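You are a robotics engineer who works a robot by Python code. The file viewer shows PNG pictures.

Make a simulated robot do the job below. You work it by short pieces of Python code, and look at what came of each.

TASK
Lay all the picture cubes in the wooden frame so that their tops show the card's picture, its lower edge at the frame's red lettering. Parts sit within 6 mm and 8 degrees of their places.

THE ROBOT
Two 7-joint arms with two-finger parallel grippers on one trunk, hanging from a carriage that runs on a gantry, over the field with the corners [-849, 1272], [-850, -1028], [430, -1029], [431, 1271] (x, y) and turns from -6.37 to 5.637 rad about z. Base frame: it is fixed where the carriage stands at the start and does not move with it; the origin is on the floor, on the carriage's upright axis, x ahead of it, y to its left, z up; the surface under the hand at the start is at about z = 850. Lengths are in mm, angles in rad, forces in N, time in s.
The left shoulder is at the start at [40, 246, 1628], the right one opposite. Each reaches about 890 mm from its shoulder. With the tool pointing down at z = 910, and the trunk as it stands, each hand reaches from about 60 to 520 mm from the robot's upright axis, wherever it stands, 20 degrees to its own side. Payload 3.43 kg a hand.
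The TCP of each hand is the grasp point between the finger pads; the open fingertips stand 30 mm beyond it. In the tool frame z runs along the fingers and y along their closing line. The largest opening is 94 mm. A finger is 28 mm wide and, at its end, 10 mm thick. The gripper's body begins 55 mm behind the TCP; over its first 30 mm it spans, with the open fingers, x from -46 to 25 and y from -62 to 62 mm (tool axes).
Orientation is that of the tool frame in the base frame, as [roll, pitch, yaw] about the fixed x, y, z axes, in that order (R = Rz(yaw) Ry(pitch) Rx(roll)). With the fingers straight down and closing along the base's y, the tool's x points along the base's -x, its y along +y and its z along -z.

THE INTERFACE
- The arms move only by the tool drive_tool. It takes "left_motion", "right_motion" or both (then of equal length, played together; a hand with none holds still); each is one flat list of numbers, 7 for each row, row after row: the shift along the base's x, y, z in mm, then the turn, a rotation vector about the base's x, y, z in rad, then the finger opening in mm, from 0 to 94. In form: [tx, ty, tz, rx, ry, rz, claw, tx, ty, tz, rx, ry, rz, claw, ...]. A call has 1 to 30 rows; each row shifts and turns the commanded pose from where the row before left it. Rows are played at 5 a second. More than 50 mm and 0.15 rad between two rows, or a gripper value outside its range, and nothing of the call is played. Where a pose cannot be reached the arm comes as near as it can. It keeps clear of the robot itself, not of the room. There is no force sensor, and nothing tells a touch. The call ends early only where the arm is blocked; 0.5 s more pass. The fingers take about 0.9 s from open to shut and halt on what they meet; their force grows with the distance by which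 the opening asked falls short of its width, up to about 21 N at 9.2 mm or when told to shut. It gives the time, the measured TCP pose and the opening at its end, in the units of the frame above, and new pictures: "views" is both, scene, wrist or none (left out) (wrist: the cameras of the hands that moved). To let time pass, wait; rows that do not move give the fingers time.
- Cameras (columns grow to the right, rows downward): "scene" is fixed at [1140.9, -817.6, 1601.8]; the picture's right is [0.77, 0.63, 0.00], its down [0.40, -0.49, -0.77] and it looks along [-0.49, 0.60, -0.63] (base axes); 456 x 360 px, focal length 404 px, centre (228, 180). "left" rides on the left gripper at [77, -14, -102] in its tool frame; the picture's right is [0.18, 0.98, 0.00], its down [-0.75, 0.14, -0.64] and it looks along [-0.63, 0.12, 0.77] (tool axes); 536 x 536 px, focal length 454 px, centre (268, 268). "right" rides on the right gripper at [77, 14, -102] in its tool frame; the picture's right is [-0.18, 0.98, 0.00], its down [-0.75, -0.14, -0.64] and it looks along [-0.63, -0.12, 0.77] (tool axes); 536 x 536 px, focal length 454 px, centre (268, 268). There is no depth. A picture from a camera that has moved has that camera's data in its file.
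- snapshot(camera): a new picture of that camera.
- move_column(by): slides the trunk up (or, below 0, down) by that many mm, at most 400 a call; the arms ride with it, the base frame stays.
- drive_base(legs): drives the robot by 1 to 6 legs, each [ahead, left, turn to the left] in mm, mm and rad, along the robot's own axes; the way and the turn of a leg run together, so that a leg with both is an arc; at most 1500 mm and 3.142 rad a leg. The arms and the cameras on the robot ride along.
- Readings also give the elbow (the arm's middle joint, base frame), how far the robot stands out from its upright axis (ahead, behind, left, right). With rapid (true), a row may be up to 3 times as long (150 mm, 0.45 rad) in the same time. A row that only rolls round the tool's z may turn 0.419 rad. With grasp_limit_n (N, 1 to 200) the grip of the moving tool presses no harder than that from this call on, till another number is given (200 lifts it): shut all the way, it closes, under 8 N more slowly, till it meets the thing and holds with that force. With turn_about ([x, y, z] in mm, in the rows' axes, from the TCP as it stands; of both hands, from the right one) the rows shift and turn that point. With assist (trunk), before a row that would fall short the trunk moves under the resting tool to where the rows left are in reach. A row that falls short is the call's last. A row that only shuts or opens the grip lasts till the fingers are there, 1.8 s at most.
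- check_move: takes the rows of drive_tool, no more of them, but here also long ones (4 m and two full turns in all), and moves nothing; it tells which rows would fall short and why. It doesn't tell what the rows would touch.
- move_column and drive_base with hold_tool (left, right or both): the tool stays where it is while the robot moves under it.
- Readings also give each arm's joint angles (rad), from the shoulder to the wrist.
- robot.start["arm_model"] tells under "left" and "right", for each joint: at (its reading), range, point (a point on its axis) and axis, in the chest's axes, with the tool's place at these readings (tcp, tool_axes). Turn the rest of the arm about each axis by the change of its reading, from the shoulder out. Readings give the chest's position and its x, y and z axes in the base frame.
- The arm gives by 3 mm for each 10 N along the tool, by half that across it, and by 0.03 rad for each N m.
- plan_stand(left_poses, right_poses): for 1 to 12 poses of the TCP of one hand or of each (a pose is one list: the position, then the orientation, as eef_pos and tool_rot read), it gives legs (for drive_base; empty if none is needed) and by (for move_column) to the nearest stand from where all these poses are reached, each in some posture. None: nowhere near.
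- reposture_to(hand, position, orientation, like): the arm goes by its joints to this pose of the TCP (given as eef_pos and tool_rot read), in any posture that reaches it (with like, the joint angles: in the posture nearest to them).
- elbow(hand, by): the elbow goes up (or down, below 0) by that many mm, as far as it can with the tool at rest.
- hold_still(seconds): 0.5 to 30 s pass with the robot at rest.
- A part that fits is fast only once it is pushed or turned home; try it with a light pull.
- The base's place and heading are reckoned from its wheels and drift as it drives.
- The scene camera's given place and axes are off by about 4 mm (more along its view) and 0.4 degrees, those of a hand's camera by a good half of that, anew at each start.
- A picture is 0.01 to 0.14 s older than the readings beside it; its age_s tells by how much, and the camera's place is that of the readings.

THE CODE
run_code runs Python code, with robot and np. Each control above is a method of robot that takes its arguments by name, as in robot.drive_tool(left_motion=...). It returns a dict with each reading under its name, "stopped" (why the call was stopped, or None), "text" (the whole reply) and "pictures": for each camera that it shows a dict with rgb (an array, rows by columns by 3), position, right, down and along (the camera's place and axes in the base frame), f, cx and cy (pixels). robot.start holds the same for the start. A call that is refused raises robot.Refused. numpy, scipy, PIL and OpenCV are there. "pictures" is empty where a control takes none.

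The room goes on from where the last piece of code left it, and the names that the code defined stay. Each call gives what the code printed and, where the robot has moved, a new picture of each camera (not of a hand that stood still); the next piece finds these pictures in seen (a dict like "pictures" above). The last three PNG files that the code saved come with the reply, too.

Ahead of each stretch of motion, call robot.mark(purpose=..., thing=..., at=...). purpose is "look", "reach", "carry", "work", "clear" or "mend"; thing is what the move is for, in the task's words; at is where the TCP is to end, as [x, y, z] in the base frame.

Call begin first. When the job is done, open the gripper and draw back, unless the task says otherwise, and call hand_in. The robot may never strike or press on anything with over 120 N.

Request:
begin()

```text
The code runs in /workdir/runs/start0.
time: 0.0
left_eef_pos: [525.7, 93.8, 1192.6]
left_tool_rot: [3.141, -0.001, 3.141]
left_width: 94.0
left_joint angles: [0.356, -0.101, -0.302, 1.449, 0.052, -1.819, 0.267]
left_elbow: [185.4, 202.5, 1322.6]
right_eef_pos: [458.6, -298.6, 1139.9]
right_tool_rot: [3.14, 0.0, 3.141]
right_width: 94.2
right_joint angles: [0.086, 0.016, 0.113, 1.667, 0.03, -1.754, -0.141]
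right_elbow: [99.5, -252.9, 1294.2]
trunk travel left (down, up): [-781.0, 0.0]
robot x, y, heading: [1.3, 3.6, 0.002]
stands out: [574.0, 94.0, 309.0, 360.0]
chest position: [-0.0, 0.3, 1628.1]
chest axes: [[1.0, 0.0, 0.0], [0.0, 1.0, 0.0], [0.0, 0.0, 1.0]]
at 0 s; pictures: scene, right, left
```

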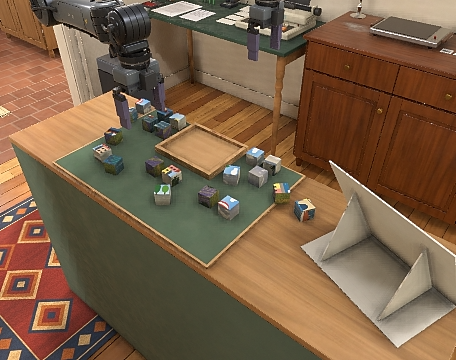

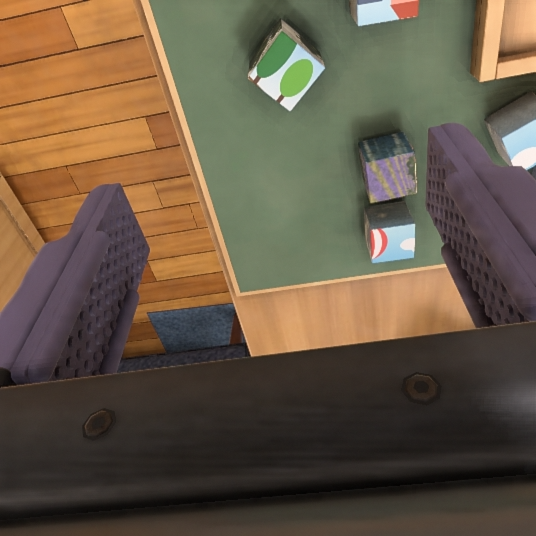

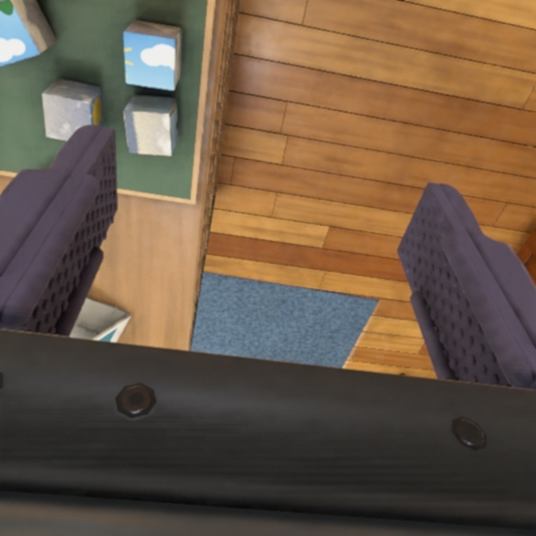

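```python
from PIL import Image
import json, os
print(os.getcwd())
S=robot.start
for k,v in S.items():
    if k not in('pictures','text'): print(k, v)
for n,p in S['pictures'].items():
    print(n,{k:(v if k!='rgb' else v.shape) for k,v in p.items()})
im=Image.fromarray(S['pictures']['scene']['rgb'])
im.resize((456*3,360*3),Image.LANCZOS).save('scene3.png')
im.crop((70,80,330,240)).resize((260*6,160*6),Image.LANCZOS).save('scene6.png')
```

```text
/workdir/runs/start0
stopped None
time 0.0
left_eef_pos [525.7, 93.8, 1192.6]
left_tool_rot [3.141, -0.001, 3.141]
left_width 94.0
left_joint angles [0.356, -0.101, -0.302, 1.449, 0.052, -1.819, 0.267]
left_elbow [185.4, 202.5, 1322.6]
right_eef_pos [458.6, -298.6, 1139.9]
right_tool_rot [3.14, 0.0, 3.141]
right_width 94.2
right_joint angles [0.086, 0.016, 0.113, 1.667, 0.03, -1.754, -0.141]
right_elbow [99.5, -252.9, 1294.2]
trunk travel left (down, up) [-781.0, 0.0]
robot x, y, heading [1.3, 3.6, 0.002]
stands out [574.0, 94.0, 309.0, 360.0]
chest position [-0.0, 0.3, 1628.1]
chest axes [[1.0, 0.0, 0.0], [0.0, 1.0, 0.0], [0.0, 0.0, 1.0]]
arm_model {'left': {'at': [0.35675, -0.10158, -0.30159, 1.44862, 0.05288, -1.81916, 0.26634], 'range': [[-1.15192, 2.96706], [-0.40143, 2.56563], [-2.56563, 2.56563], [0.03491, 2.51327], [-1.46608, 1.46608], [-2.00713, 2.00713], [-3.00197, 3.00197]], 'point': [[40.0, 173.2, 0.0], [40.0, 246.2, 0.0], [75.3, 235.9, -94.7], [185.4, 202.6, -304.5], [453.2, 114.0, -265.4], [526.3, 94.1, -246.1], [526.2, 94.1, -301.1]], 'axis': [[0.0, -1.0, 0.0], [0.937, 0.0, 0.3492], [-0.3474, 0.1014, 0.9322], [-0.3122, -0.9499, -0.013], [-0.2371, 0.0647, 0.9693], [-0.2631, -0.9648, 0.0], [0.0, 0.0, 1.0]], 'slides': [False, False, False, False, False, False, False], 'tcp': [526.2, 94.1, -436.1], 'tool_axes': [[-1.0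, 0.0, 0.0], [0.0, 1.0, 0.0], [0.0, 0.0, -1.0]]}, 'right': {'at': [0.08639, 0.01518, 0.11257, 1.66714, 0.0288, -1.75475, -0.1419], 'range': [[-1.15192, 2.96706], [-0.40143, 2.56563], [-2.56563, 2.56563], [0.03491, 2.51327], [-1.46608, 1.46608], [-2.00713, 2.00713], [-3.00197, 3.00197]], 'point': [[40.0, -173.2, 0.0], [40.0, -246.2, 0.0], [48.8, -247.7, -101.2], [100.2, -254.8, -334.7], [382.4, -286.9, -313.7], [458.4, -297.7, -299.4], [458.4, -297.7, -354.4]], 'axis': [[0.0, -1.0, 0.0], [-0.9963, 0.0, -0.0863], [0.0863, -0.0151, -0.9962], [-0.1133, -0.9935, 0.0053], [0.1811, -0.0259, -0.9831], [-0.1414, -0.99, 0.0], [0.0, 0.0, -1.0]], 'slides': [False, False, False, False, False, False, False], 'tcp': [458.4, -297.7, -489.4], 'tool_axes': [[-1.0, -0.0001, 0.0], [-0.0001, 1.0, 0.0], [0.0, 0.0, -1.0]]}}
scene {'position': array([1140.9, -817.6, 1601.8]), 'right': array([0.7735, 0.6338, 0.    ]), 'down': array([ 0.4024, -0.491 , -0.7726]), 'along': array([-0.4897,  0.5976, -0.6348]), 'f': 404.3, 'cx': 228.0, 'cy': 180.0, 'age_s': 0.092, 'rgb': (360, 456, 3)}
right {'position': array([ 382.1, -282.5, 1240. ]), 'right': array([1.844e-01, 9.828e-01, 3.000e-04]), 'down': array([ 0.7545, -0.1418,  0.6408]), 'along': array([ 0.6299, -0.1179, -0.7677]), 'f': 454.2, 'cx': 268.0, 'cy': 268.0, 'age_s': 0.063, 'rgb': (536, 536, 3)}
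left {'position': array([ 449.5,   81. , 1294.4]), 'right': array([-1.859e-01,  9.826e-01, -6.000e-04]), 'down': array([0.7529, 0.1429, 0.6425]), 'along': array([ 0.6313,  0.119 , -0.7663]), 'f': 454.2, 'cx': 268.0, 'cy': 268.0, 'age_s': 0.074, 'rgb': (536, 536, 3)}
at 0 s; pictures: scene3.png, scene6.png
```

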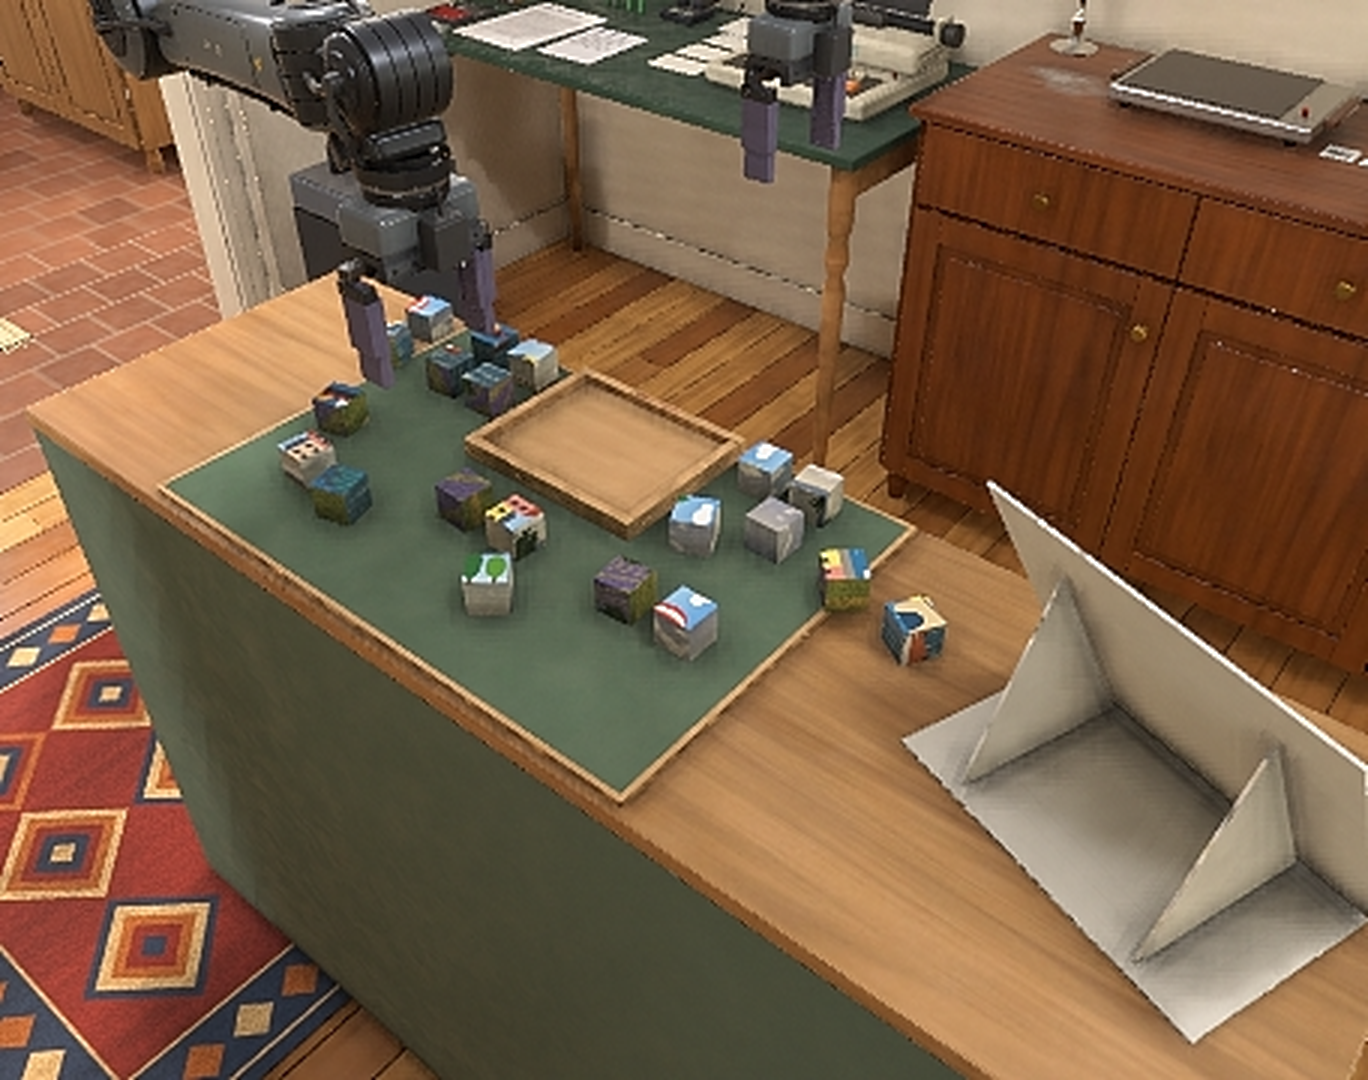

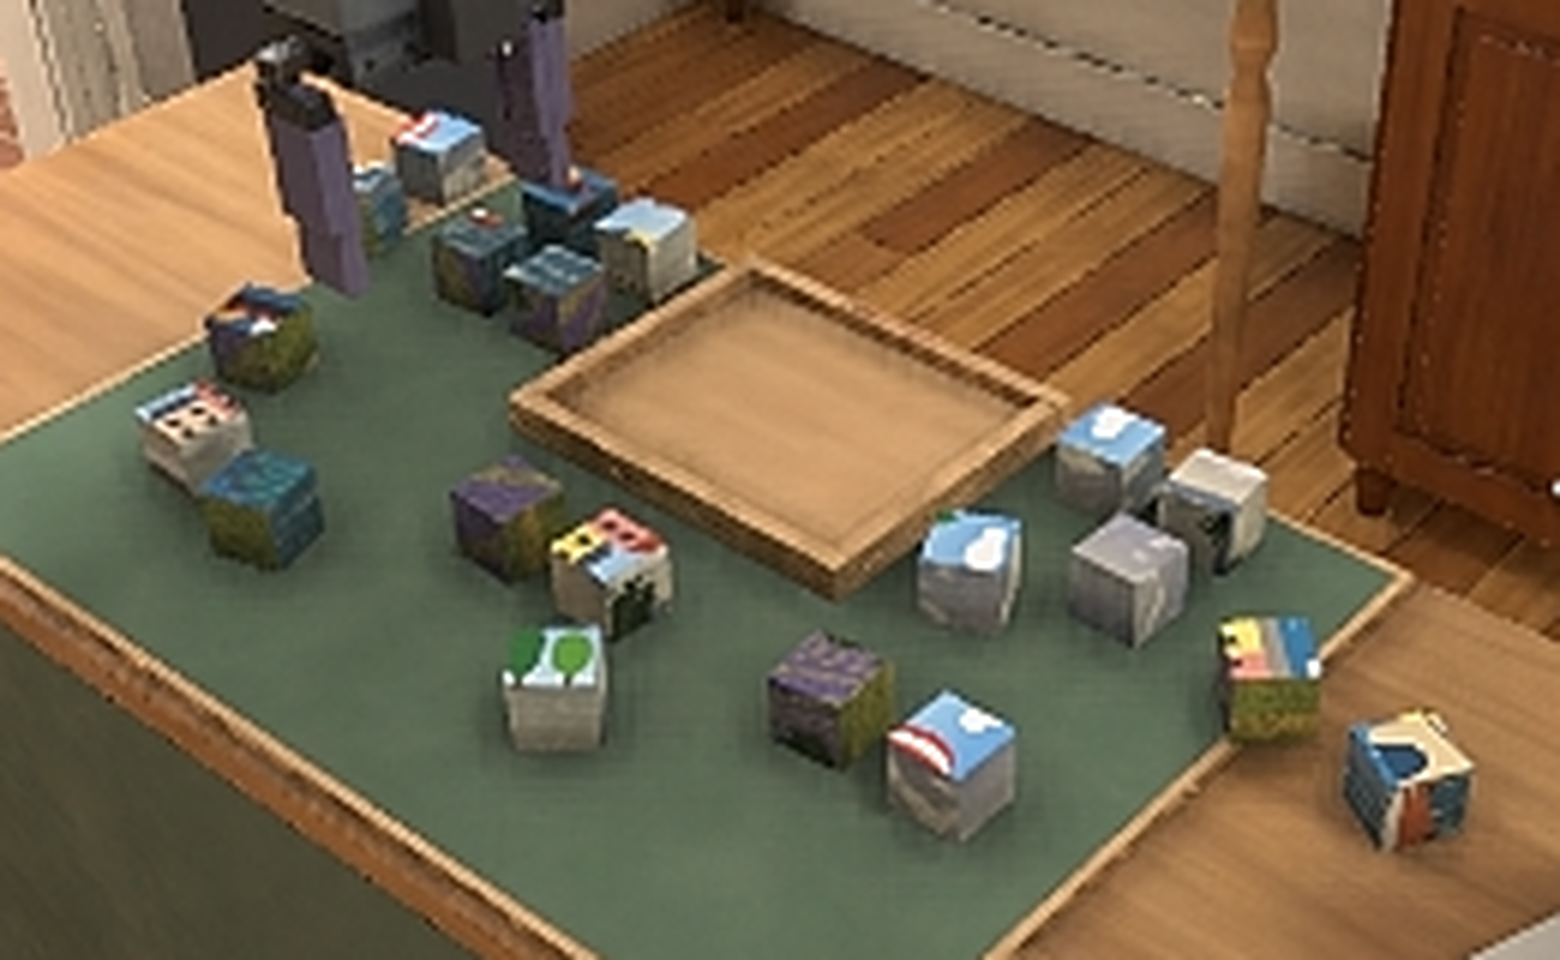

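```python
import cv2
from PIL import ImageDraw
def ray(p,u,v):
    d=np.array(p['along'])+np.array(p['right'])*(u-p['cx'])/p['f']+np.array(p['down'])*(v-p['cy'])/p['f']
    return d/np.linalg.norm(d)
def unproj(p,u,v,z):
    d=ray(p,u,v); o=np.array(p['position'])
    return o+d*(z-o[2])/d[2]
def proj(p,P):
    P=np.asarray(P,float); q=P-np.array(p['position'])
    a=q@np.array(p['along'])
    return np.stack([p['cx']+p['f']*(q@np.array(p['right']))/a,p['cy']+p['f']*(q@np.array(p['down']))/a],-1)
def ortho(p,z,x0,x1,y0,y1,s=2,grid=50):
    # picture: columns = +x, rows = -y
    xs=np.arange(x0,x1,1/s); ys=np.arange(y1,y0,-1/s)
    X,Y=np.meshgrid(xs,ys)
    P=np.stack([X,Y,np.full_like(X,z)],-1)
    uv=proj(p,P).astype(np.float32)
    im=cv2.remap(p['rgb'],uv[...,0]-0.5,uv[...,1]-0.5,cv2.INTER_CUBIC)
    im=Image.fromarray(im)
    if grid:
        d=ImageDraw.Draw(im)
        for x in range(int(np.ceil(x0/grid))*grid,int(x1),grid):
            d.line([((x-x0)*s,0),((x-x0)*s,8)],fill=(255,255,0)); d.text(((x-x0)*s+2,8),str(x),fill=(255,255,0))
            for y in range(int(np.ceil(y0/grid))*grid,int(y1),grid):
                d.point([((x-x0)*s+i,(y1-y)*s+j) for i,j in[(0,0),(1,0),(-1,0),(0,1),(0,-1)]],fill=(255,255,0))
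        for y in range(int(np.ceil(y0/grid))*grid,int(y1),grid):
            d.line([(0,(y1-y)*s),(8,(y1-y)*s)],fill=(255,255,0)); d.text((10,(y1-y)*s-5),str(y),fill=(255,255,0))
    return im
P0=S['pictures']
ortho(P0['scene'],850,-250,1200,-600,300,s=1).save('o850.png')
ortho(P0['scene'],890,-150,850,-500,200,s=1.5).save('o890.png')
a=Image.fromarray(P0['right']['rgb']).crop((200,0,536,300)).resize((336*3,900),Image.LANCZOS)
b=Image.fromarray(P0['left']['rgb']).crop((0,0,230,380)).resize((230*3,380*3),Image.LANCZOS)
c=Image.new('RGB',(1700,1140)); c.paste(a,(0,0)); c.paste(b,(1010,0)); c.save('w.png')
```

```text
at 0 s; pictures: o850.png, o890.png, w.png
```

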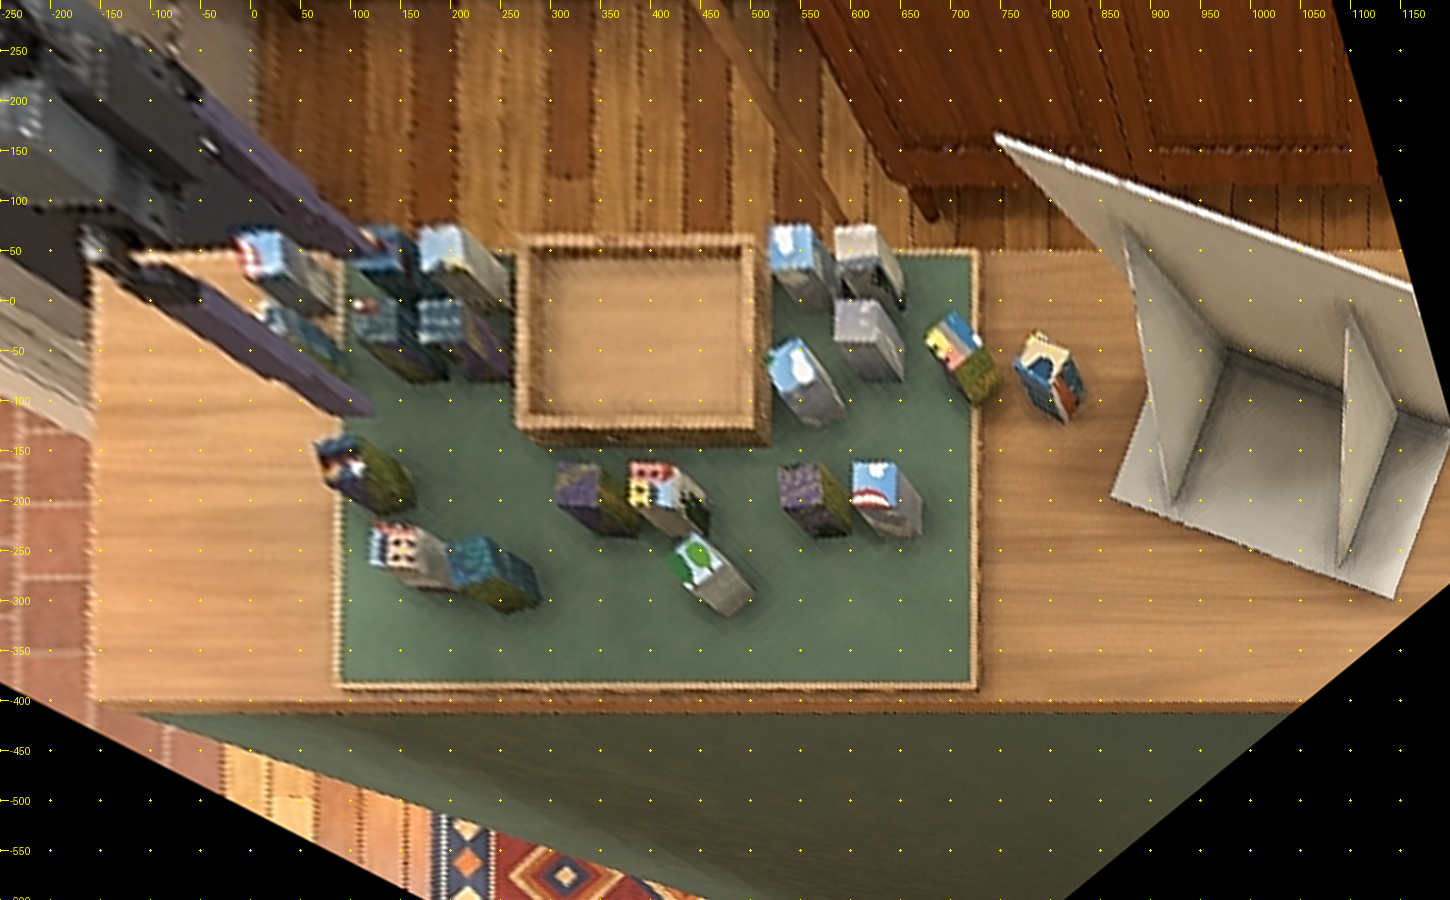

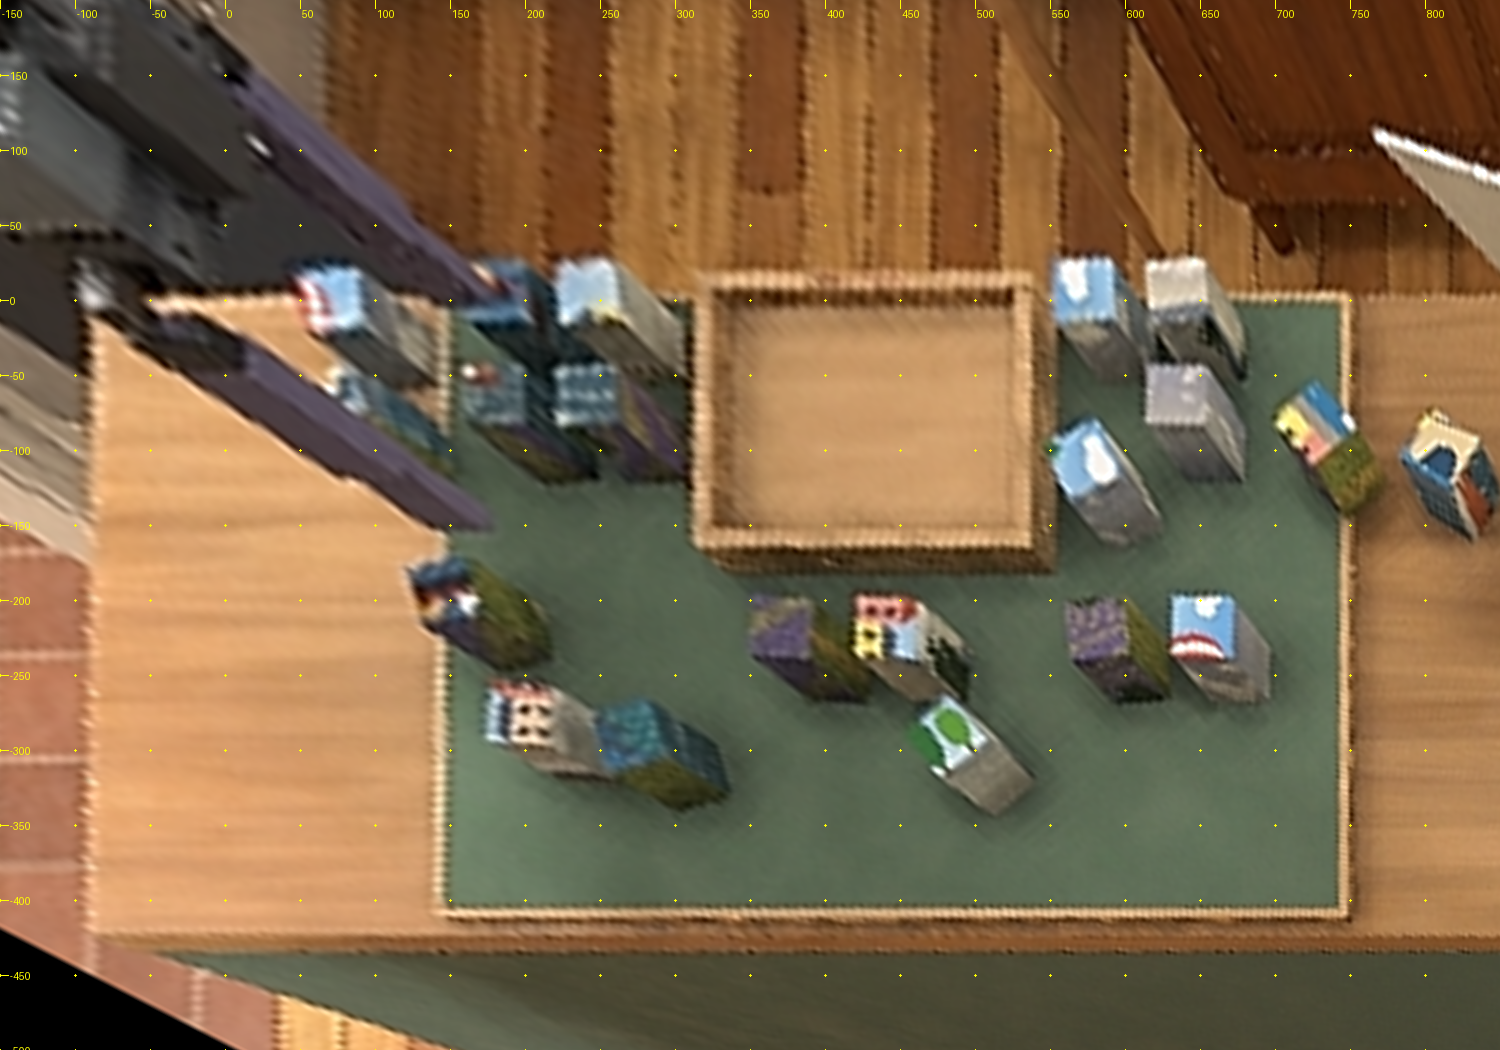

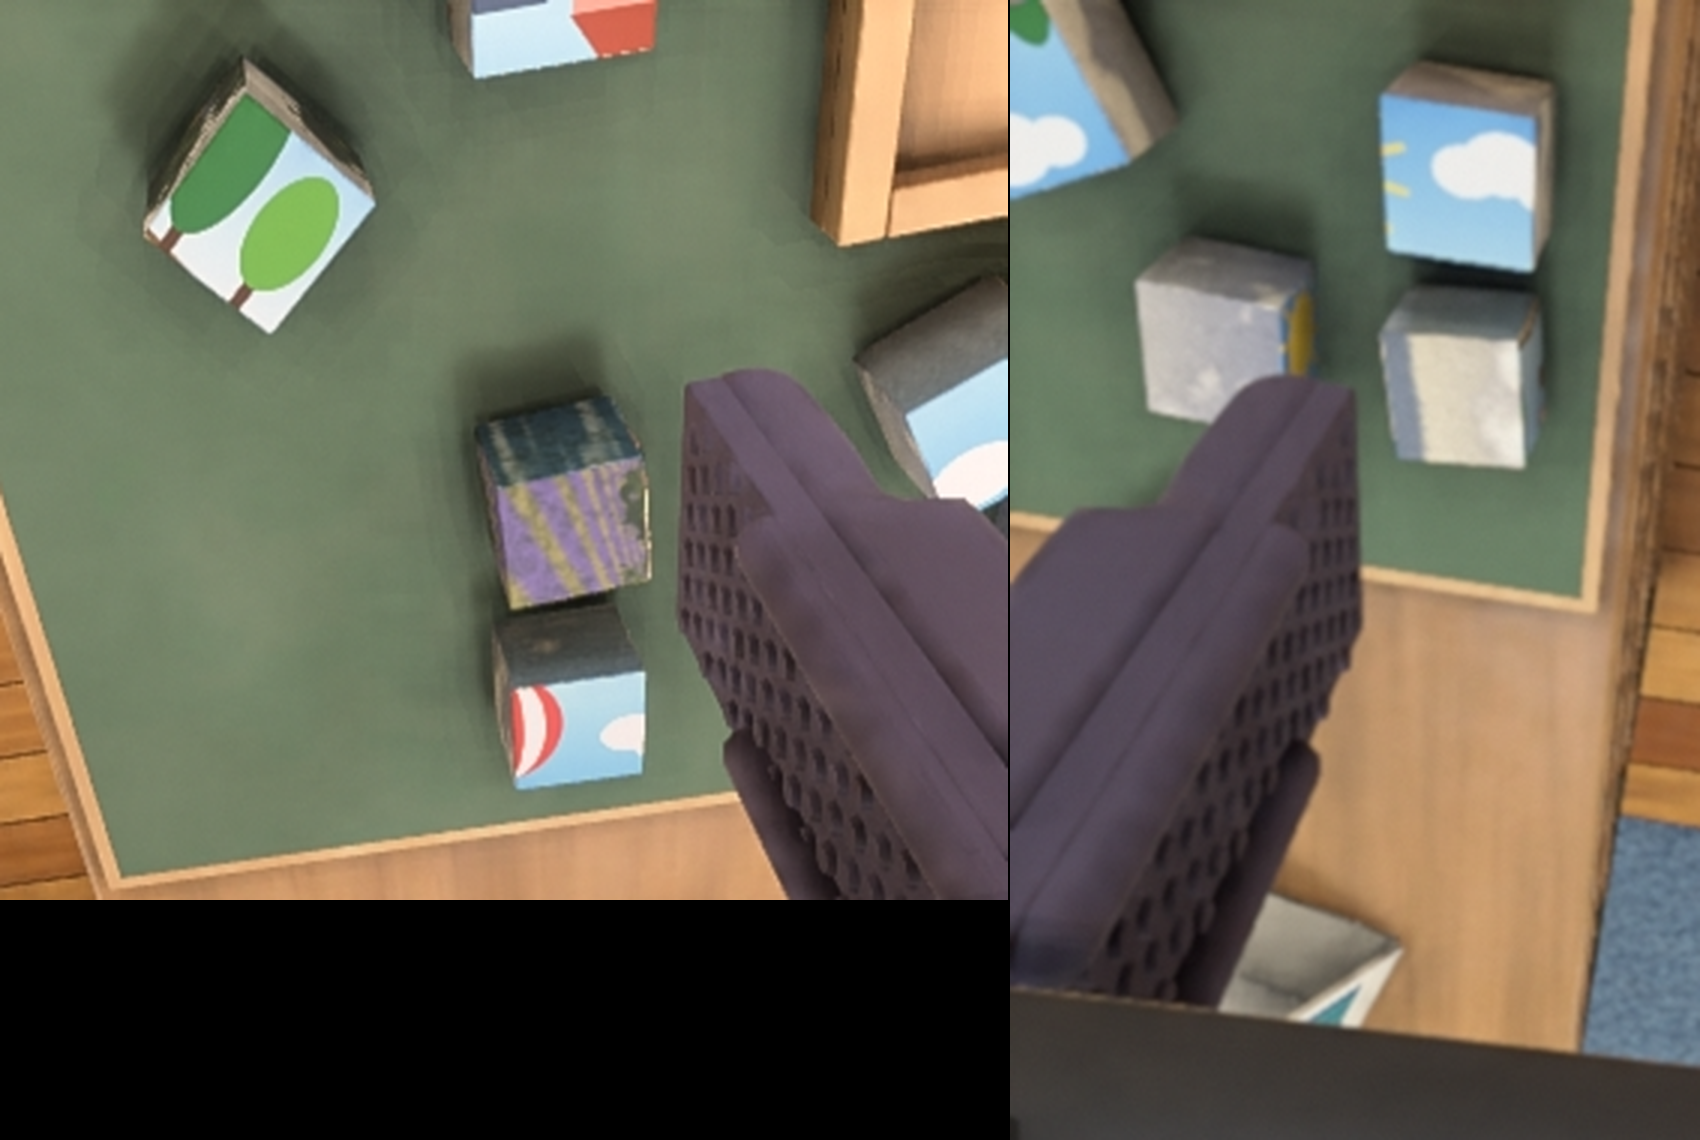

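```python
from scipy.spatial.transform import Rotation as Rot
from scipy.optimize import least_squares
AM=S['arm_model']
def fk_chest(h,q,allp=False):
    m=AM[h]; R=np.eye(3); t=np.zeros(3); pts=[]
    for i in range(7):
        a=np.array(m['axis'][i],float); a/=np.linalg.norm(a); p=np.array(m['point'][i],float)
        pts.append(R@p+t)
        th=q[i]-m['at'][i]
        K=np.array([[0,-a[2],a[1]],[a[2],0,-a[0]],[-a[1],a[0],0]])
        Ri=np.eye(3)+np.sin(th)*K+(1-np.cos(th))*K@K
        t=R@(p-Ri@p)+t; R=R@Ri
    pos=R@np.array(m['tcp'])+t; Rt=R@np.array(m['tool_axes']).T
    return (pos,Rt,pts) if allp else (pos,Rt)
for h in('left','right'):
    print(h,fk_chest(h,np.zeros(7),True))
sc=P0['scene']
for n,(u,v,z) in dict(cabfoot=(298,165,0),deskleg=(274,155,0),deskleg2=(192,83,0),cardbaseA=(301,247,852),cardbaseB=(398,347,852),cardC=(455,306,852),tabcorner=(9,136,850),tabc2=(113,91,850)).items():
    print(n,unproj(sc,u,v,z).round())
for z in(1000,1030,1060,1090): print(z,unproj(sc,330,160.5,z).round(),unproj(sc,455,255,z).round())
print(unproj(P0['left'],131,314,855))
print(robot.plan_stand.__doc__)
print([a for a in dir(robot) if not a.startswith('_')])
```

```text
left (array([  40.01342063,  246.17979217, -890.02037777]), array([[-9.99999980e-01,  1.74870851e-04,  9.28598894e-05],
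       [ 1.74874762e-04,  9.99999984e-01,  4.21024900e-05],
       [-9.28525254e-05,  4.21187280e-05, -9.99999995e-01]]), [array([ 40. , 173.2,   0. ]), array([ 40. , 246.2,   0. ]), array([  40.00524108,  246.20165406, -101.58872954]), array([  71.31552375,  246.21022375, -338.79456026]), array([  40.00044782,  246.16172061, -621.84044641]), array([  40.09225592,  246.19809605, -700.02036869]), array([  40.00088455,  246.17410833, -755.02037847])])
right (array([  40.02487509, -246.1089768 , -889.89272492]), array([[-1.00000000e+00,  5.54509546e-05, -5.19934587e-06],
       [ 5.54508785e-05,  1.00000000e+00,  1.46374160e-05],
       [ 5.20015754e-06,  1.46371277e-05, -1.00000000e+00]]), [array([  40. , -173.2,    0. ]), array([  40. , -246.2,    0. ]), array([  40.03538506, -246.15787342, -101.59294746]), array([  71.29552954, -246.14770663, -338.7372564 ]), array([  40.00895458, -246.16729615, -621.80862522]), array([  40.02586296, -246.11175791, -699.89272494]), array([  40.025577  , -246.11095285, -754.89272493])])
cabfoot [ 161. 1100.    0.]
deskleg [ -23. 1093.    0.]
deskleg2 [-1194.  1531.     0.]
cardbaseA [ 862. -198.  852.]
cardbaseB [1142. -298.  852.]
cardC [1201. -132.  852.]
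tabcorner [-159. -398.  850.]
tabc2 [-151.   32.  850.]
1000 [ 825.  -31. 1000.] [1156. -151. 1000.]
1030 [ 840.  -70. 1030.] [1155. -184. 1030.]
1060 [ 856. -109. 1060.] [1154. -217. 1060.]
1090 [ 872. -149. 1090.] [1154. -250. 1090.]
[928.12093319 -21.10698474 855.        ]
None
['Refused', 'start']
at 0 s; pictures: none, as the robot has not moved
```

```python
def Rz(a): return Rot.from_rotvec([0,0,a]).as_matrix()
def Rv(v): return Rot.from_rotvec(v).as_matrix()
def rotv(R): return Rot.from_matrix(R).as_rotvec()
RD=np.array([[-1,0,0],[0,1,0],[0,0,-1.]])
def rpy2R(r): return Rot.from_euler('xyz',r).as_matrix()
def R2rpy(R): return Rot.from_matrix(R).as_euler('xyz')
ARM={}
for h in AM:
    m=AM[h]; ax=np.array(m['axis'],float); ax/=np.linalg.norm(ax,axis=1)[:,None]
    ARM[h]=dict(ax=ax,pt=np.array(m['point'],float),at=np.array(m['at']),lo=np.array(m['range'])[:,0],hi=np.array(m['range'])[:,1],tcp=np.array(m['tcp']),Rt=np.array(m['tool_axes']).T,
      K=[np.array([[0,-a[2],a[1]],[a[2],0,-a[0]],[-a[1],a[0],0]]) for a in ax])
    ARM[h]['KK']=[K@K for K in ARM[h]['K']]
I3=np.eye(3)
def fkj(h,q):
    m=ARM[h]; R=I3; t=np.zeros(3); pts=np.zeros((7,3)); axs=np.zeros((7,3)); th=q-m['at']; s=np.sin(th); c=1-np.cos(th)
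    for i in range(7):
        p=m['pt'][i]; pts[i]=R@p+t; axs[i]=R@m['ax'][i]
        Ri=I3+s[i]*m['K'][i]+c[i]*m['KK'][i]
        t=R@(p-Ri@p)+t; R=R@Ri
    pos=R@m['tcp']+t
    J=np.vstack([np.cross(axs,pos-pts).T/300,axs.T])
    return pos,R@m['Rt'],J,pts
def logR(R):
    w=np.array([R[2,1]-R[1,2],R[0,2]-R[2,0],R[1,0]-R[0,1]])/2; s=np.linalg.norm(w); c=(np.trace(R)-1)/2
    if s<1e-6: return w if c>0 else rotv(R)
    return w/s*np.arctan2(s,c)
def ik(h,pos,R,chest,q0,it=60,marg=0.03):
    cp,cR=chest; p=cR.T@(np.array(pos,float)-cp); Rc=cR.T@R
    m=ARM[h]; lo=m['lo']+marg; hi=m['hi']-marg; q=np.clip(np.array(q0,float),lo,hi); mid=(lo+hi)/2; hr=(hi-lo)/2
    for k in range(it):
        x,Rx,J,_=fkj(h,q); e=np.r_[(p-x)/300,logR(Rc@Rx.T)]
        u=(q-mid)/hr; w=np.ones(7)
        for _ in range(2):
            Jw=J*w; Ji=(Jw.T@np.linalg.inv(Jw@Jw.T+1e-4*np.eye(6)))*w[:,None]
            dq=Ji@e
            if k<it-8: dq=dq+(np.eye(7)-Ji@J)@(-0.15*u**5*w)
            bad=((q>=hi-1e-6)&(dq>0))|((q<=lo+1e-6)&(dq<0))
            if not bad.any(): break
            w=np.where(bad,0,w)
        n=np.abs(dq).max()
        if n>0.3: dq*=0.3/n
        q=np.clip(q+dq,lo,hi)
        if n<2e-3 and np.abs(e).max()<1e-3: break
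    x,Rx,J,_=fkj(h,q)
    return q,np.linalg.norm(p-x),np.linalg.norm(logR(Rc@Rx.T)),np.min(np.minimum(q-m['lo'],m['hi']-q))
cubes0={1:(68,3),2:(90,-62),3:(178,-62),4:(180,5),5:(240,-62),6:(240,5),7:(147,-200),8:(197,-275),9:(270,-290),10:(370,-217),11:(440,-217),12:(482,-288),13:(580,-217),14:(650,-217),15:(576,-106),16:(572,7),17:(633,-63),18:(633,7),19:(725,-82),20:(808,-102)}
qL=np.array(S['left_joint angles']); qR=np.array(S['right_joint angles'])
RDn=Rz(-np.pi/2)@RD
def tilt(Rbase,dirxy,ang):
    d=np.array([np.cos(dirxy),np.sin(dirxy),0]); ax=np.cross([0,0,-1],d)
    return Rv(ax*ang)@Rbase
for (ry,dz) in[(200,0),(250,0),(250,100),(300,100),(300,200),(250,200),(350,200)]:
    ch=(np.array([420,ry,1628-dz]),Rz(-np.pi/2))
    out=[]
    for k,(x,y) in cubes0.items():
        h='left' if x>420 else 'right'
        q,e,er,mg=ik(h,[x,y,905],RDn,ch,qL if h=='left' else qR)
        if e>1 or er>0.01: out.append(k)
    fr=[]
    for (x,y) in[(340,-130),(340,-10),(500,-130),(500,-10)]:
        s=''
        for d,a in[(0,0),(-np.pi/2,.78),(0,.78),(np.pi/2,.78),(np.pi,.78)]:
            q,e,er,mg=ik('left',[x,y,905],tilt(RDn,d,a),ch,qL)
            s+='o' if e<1 and er<.01 else '-'
        q,e,er,mg=ik('left',[x,y,1000],RDn,ch,qL); s+='|%.2f'%(mg if e<1 else -1)
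        fr.append(s)
    print(ry,dz,'unreach',out,fr)
```

```text
200 0 unreach [9, 12] ['oo--o|0.27', 'oo--o|0.41', 'oo--o|0.47', 'ooooo|0.65']
250 0 unreach [8, 9, 10, 11, 12] ['-----|0.22', 'oo--o|0.36', 'oo--o|0.41', 'ooo-o|0.56']
250 100 unreach [] ['oo--o|0.24', 'oo--o|0.35', 'ooooo|0.34', 'oooo-|0.37']
300 100 unreach [9, 12] ['oo--o|0.18', 'oo--o|0.34', 'ooo-o|0.36', 'ooooo|0.35']
300 200 unreach [] ['oo---|0.16', 'oo---|0.08', 'oo-o-|0.08', 'oo---|0.07']
250 200 unreach [] ['oo--o|0.12', 'oo---|0.07', 'oo---|0.06', 'oo---|0.09']
350 200 unreach [12] ['oo--o|0.12', 'oo--o|0.11', 'ooo--|0.12', 'oo---|0.06']
at 0 s; pictures: none, as the robot has not moved
```

```python
LOG=[]; PICS=[]
def keep(r,tag=''):
    global ST
    ST={k:v for k,v in r.items() if k not in('pictures','text')}
    LOG.append((tag,ST))
    for n,p in (r.get('pictures') or {}).items():
        p=dict(p); p['cam']=n; p['tag']=tag; p['st']=ST; PICS.append(p)
    return r
keep(S,'start')
th=-np.pi/2-0.002
V=np.array([[np.sin(th)/th,-(1-np.cos(th))/th],[(1-np.cos(th))/th,np.sin(th)/th]])
al=np.linalg.solve(V,[412-1.3,190-3.6]); print(al)
robot.mark(purpose='reach',thing='picture cubes and frame',at=[505,-335,1192])
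r=keep(robot.drive_base(legs=[[float(al[0]),float(al[1]),float(th)]]),'drive')
print(r['text'])
```

```text
[175.74380569 469.26546691]
time: 4.3
left_eef_pos: [498.8, -339.2, 1191.6]
left_tool_rot: [3.141, 0.002, 1.56]
left_width: 94.0
left_joint angles: [0.356, -0.101, -0.302, 1.449, 0.052, -1.819, 0.267]
left_elbow: [609.9, -0.0, 1322.2]
right_eef_pos: [107.9, -267.1, 1137.9]
right_tool_rot: [-3.142, 0.001, 1.561]
right_width: 94.2
right_joint angles: [0.086, 0.016, 0.113, 1.667, 0.028, -1.754, -0.141]
right_elbow: [154.9, 89.8, 1293.8]
trunk travel left (down, up): [-781.0, 0.0]
robot x, y, heading: [413.6, 186.7, -1.584]
stands out: [574.0, 94.0, 309.0, 360.0]
chest position: [409.9, 188.2, 1629.0]
chest axes: [[-0.0103, -0.9999, -0.0001], [0.9999, -0.0103, 0.0001], [-0.0001, -0.0001, 1.0]]
cut short: leg 1
at 4 s; pictures: scene, right, left
```

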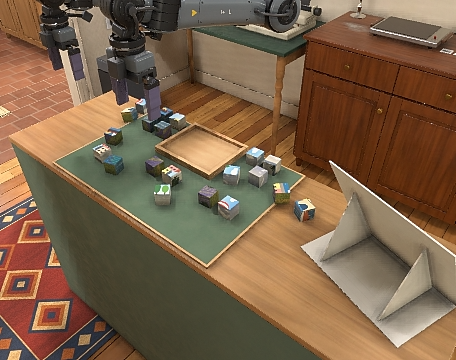

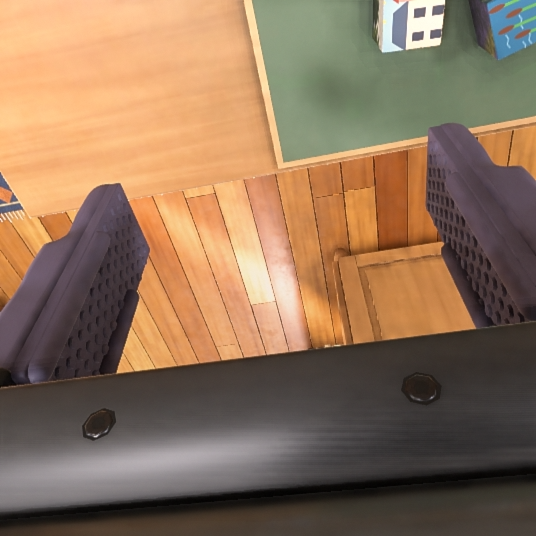

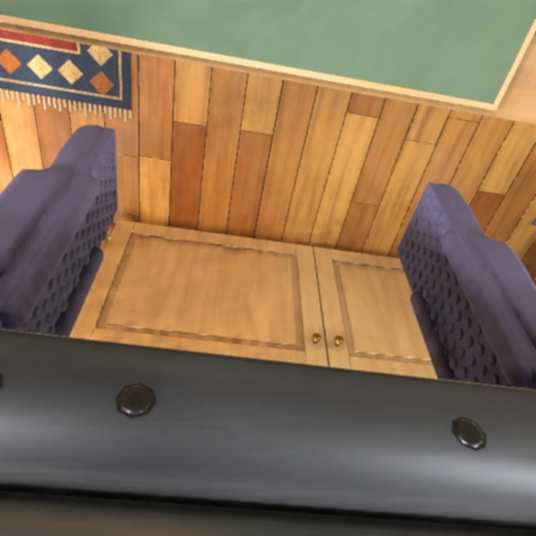

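```python
def pose(h,st=None):
    st=st or ST
    return np.array(st[h+'_eef_pos'],float),rpy2R(st[h+'_tool_rot'])
def chest(st=None):
    st=st or ST
    return np.array(st['chest position'],float),np.array(st['chest axes'],float).T
CAMT={}
for h in('left','right'):
    for p in PICS:
        if p['cam']==h:
            x,R=pose(h,p['st']); Rc=np.array([p['right'],p['down'],p['along']]).T
            print(h,(R.T@(p['position']-x)).round(1),(R.T@Rc).round(4).tolist())
            CAMT[h]=(R.T@(p['position']-x),Rot.from_matrix(R.T@Rc).as_matrix())
def camat(h,x,R):
    t,Rc=CAMT[h]; M=R@Rc
    return dict(position=np.array(x)+R@t,right=M[:,0],down=M[:,1],along=M[:,2],f=454.2,cx=268.,cy=268.)
CMD={h:[*pose(h),94.0] for h in('left','right')}
def path(start,wps,blend=25):
    # dense list of (pos,R,w); corners are rounded
    P=[start]+[list(w) for w in wps]
    for i in range(1,len(P)):
        P[i][0]=np.array(P[i][0],float) if P[i][0] is not None else P[i-1][0]
        if P[i][1] is None: P[i][1]=P[i-1][1]
        if P[i][2] is None: P[i][2]=P[i-1][2]
    def lerp(a,b,t):
        return [a[0]+(b[0]-a[0])*t, Rv(logR(b[1]@a[1].T)*t)@a[1], a[2]+(b[2]-a[2])*t]
    def L(a,b): return max(np.linalg.norm(b[0]-a[0]),np.linalg.norm(logR(b[1]@a[1].T))*100,1e-6)
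    D=[]; cur=P[0]
    for i in range(1,len(P)):
        if i<len(P)-1:
            bl=P[i][3] if len(P[i])>3 else blend
            ta=min(bl/L(P[i-1],P[i]),0.5 if i>1 else 0.8); tb=min(bl/L(P[i],P[i+1]),0.5 if i<len(P)-2 else 0.8)
            A=lerp(P[i],P[i-1],ta); B=lerp(P[i],P[i+1],tb)
            D+=[lerp(cur,A,t) for t in np.linspace(0,1,25)[:-1]]
            D+=[lerp(lerp(A,P[i],t),lerp(P[i],B,t),t) for t in np.linspace(0,1,15)[:-1]]
            cur=B
        else: D+=[lerp(cur,P[i],t) for t in np.linspace(0,1,25)]
    return D,lerp
def timed(start,wps,v=46,w=0.14,blend=25,n=None,vend=None,ease=1.0):
    D,lerp=path(start,wps,blend)
    ds=np.array([np.linalg.norm(b[0]-a[0]) for a,b in zip(D,D[1:])]); dr=np.array([np.linalg.norm(logR(b[1]@a[1].T)) for a,b in zip(D,D[1:])])
    dw=np.array([abs(b[2]-a[2]) for a,b in zip(D,D[1:])])
    vv=np.full(len(ds),float(v))
    if vend:
        rem=np.cumsum(ds[::-1])[::-1]; vv=np.minimum(v,vend+0.45*rem)
    c=np.r_[0,np.cumsum(np.maximum.reduce([ds/vv,dr/w,dw/25])+1e-9)]
    T=c[-1]; N=max(int(np.ceil(T+ease)),1)
    if n: N=max(N,n)
    sp=np.ones(N)
    if N>=3 and ease: sp[0]=sp[-1]=0.5
    s=np.cumsum(sp)/sp.sum()*T
    out=[]
    for si in s:
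        j=min(np.searchsorted(c,si,side='right')-1,len(D)-2); out.append(lerp(D[j],D[j+1],min(1,(si-c[j])/(c[j+1]-c[j]))))
    return out
def torows(start,seq):
    rows=[]; a=start
    for b in seq:
        rows.append([*(b[0]-a[0]),*logR(b[1]@a[1].T),float(np.clip(b[2],0,94))]); a=b
    return np.array(rows)
def flat(r): return [round(float(x),5) for x in np.ravel(r)]
def play(seqs,views='wrist',tag='',check=False,**kw):
    N=max(len(s) for s in seqs.values())
    seqs={h:list(s)+[s[-1]]*(N-len(s)) for h,s in seqs.items()}
    if check:
        a={}
        for h,s in seqs.items():
            idx=np.unique(np.ceil(np.linspace(0,N-1,min(N,30))).astype(int))
            a[h+'_motion']=flat(torows(CMD[h],[s[i] for i in idx]))
        r=robot.check_move(**a); print(N,'rows:',r['text']); return r
    i=0; nch=int(np.ceil(N/30)); step=int(np.ceil(N/nch))
    while i<N:
        a={h+'_motion':flat(torows(CMD[h],s[i:i+step])) for h,s in seqs.items()}
        last=i+step>=N
        if last and views: a['views']=views
        r=keep(robot.drive_tool(**a,**kw),tag)
        for h,s in seqs.items(): CMD[h]=list(s[min(i+step,N)-1][:3])
        i+=step
        extra=[l for l in r['text'].split('\n') if not l.startswith(('time','left_','right_','trunk travel','robot x','stands out','chest'))]
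        if extra: print('  !!',extra)
        if r['stopped']: print('STOPPED',r['stopped']); break
    for h in seqs:
        x,R=pose(h); print(f" t={ST['time']} {h} n={N} pos",x,'err',(x-CMD[h][0]).round(1),logR(R@CMD[h][1].T).round(3),'w',ST[h+'_width'],'q',np.round(ST[h+'_joint angles'],2))
    return r
def go(views='wrist',tag='',check=False,v=46,vend=None,blend=25,kw={},**hw):
    seqs={h:timed(CMD[h],w,v=v,vend=vend,blend=blend) for h,w in hw.items()}
    N=max(len(s) for s in seqs.values())
    seqs={h:timed(CMD[h],w,v=v,vend=vend,blend=blend,n=N) for h,w in hw.items()}
    return play(seqs,views,tag,check,**kw)
xr,Rr=[160,45,1120],RDn
xl,Rl=[680,45,1120],RDn
for h,x,R in(('right',xr,Rr),('left',xl,Rl)):
    c=camat(h,x,R); print(h,{k:proj(c,[*v,890]).round().tolist() for k,v in cubes0.items()})
go(right=[(xr,Rr,94)],left=[(xl,Rl,94)],check=True)
```

```text
left [  76.3  -12.8 -101.7] [[0.1865, -0.7522, -0.632], [0.9825, 0.1437, 0.1189], [0.0014, -0.6432, 0.7657]]
right [  76.5   16.2 -100.1] [[-0.1838, -0.7546, -0.63], [0.9829, -0.1403, -0.1187], [0.0013, -0.641, 0.7675]]
right {1: [156.0, 125.0], 2: [207.0, 195.0], 3: [312.0, 178.0], 4: [304.0, 95.0], 5: [390.0, 165.0], 6: [388.0, 79.0], 7: [298.0, 303.0], 8: [353.0, 345.0], 9: [420.0, 346.0], 10: [527.0, 285.0], 11: [604.0, 275.0], 12: [628.0, 320.0], 13: [767.0, 254.0], 14: [853.0, 243.0], 15: [834.0, 143.0], 16: [938.0, -27.0], 17: [964.0, 71.0], 18: [1056.0, -49.0], 19: [1097.0, 74.0], 20: [1211.0, 81.0]}
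left {1: [-808.0, -103.0], 2: [-638.0, 29.0], 3: [-482.0, 56.0], 4: [-574.0, -62.0], 5: [-377.0, 73.0], 6: [-456.0, -39.0], 7: [-388.0, 215.0], 8: [-274.0, 285.0], 9: [-186.0, 306.0], 10: [-104.0, 266.0], 11: [-27.0, 277.0], 12: [29.0, 331.0], 13: [121.0, 296.0], 14: [190.0, 306.0], 15: [114.0, 203.0], 16: [103.0, 65.0], 17: [184.0, 169.0], 18: [191.0, 82.0], 19: [291.0, 207.0], 20: [375.0, 240.0]}
11 rows: every row is in reach
at 4 s; pictures: scene
```

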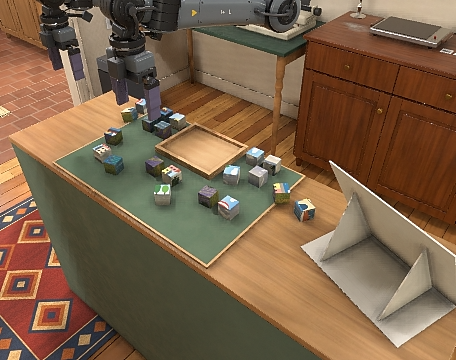

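```python
xr=[170,35,1135]; xl=[660,35,1135]
robot.mark(purpose='look',thing='picture cubes',at=xl)
r=go(right=[(xr,RDn,94)],left=[(xl,RDn,94)],tag='look1')
def big(p,name,s=3,box=None):
    im=Image.fromarray(p['rgb'])
    if box: im=im.crop(box)
    im.resize((int(im.width*s),int(im.height*s)),Image.LANCZOS).save(name)
big(r['pictures']['right'],'r.png',3,(0,0,536,390)); big(r['pictures']['left'],'l.png',3,(0,0,536,390))
```

```text
!! ["left joints allow a turn about the tool's z of: [1.222, -3.665]", "right joints allow a turn about the tool's z of: [3.665, -0.873]"]
 t=7.6 right n=10 pos [ 169.8   36.6 1133.5] err [-0.2  1.6 -1.5] [-0.002  0.001 -0.004] w 94.2 q [-0.86 -0.08  0.12  2.36 -0.48 -1.48  0.33]
 t=7.6 left n=10 pos [ 660.7   36.4 1135.8] err [0.7 1.4 0.8] [ 0.003 -0.003 -0.004] w 94.0 q [-0.9  -0.04  0.04  2.37 -0.04 -1.48 -0.01]
at 8 s; pictures: scene, right, left, r.png, l.png
```

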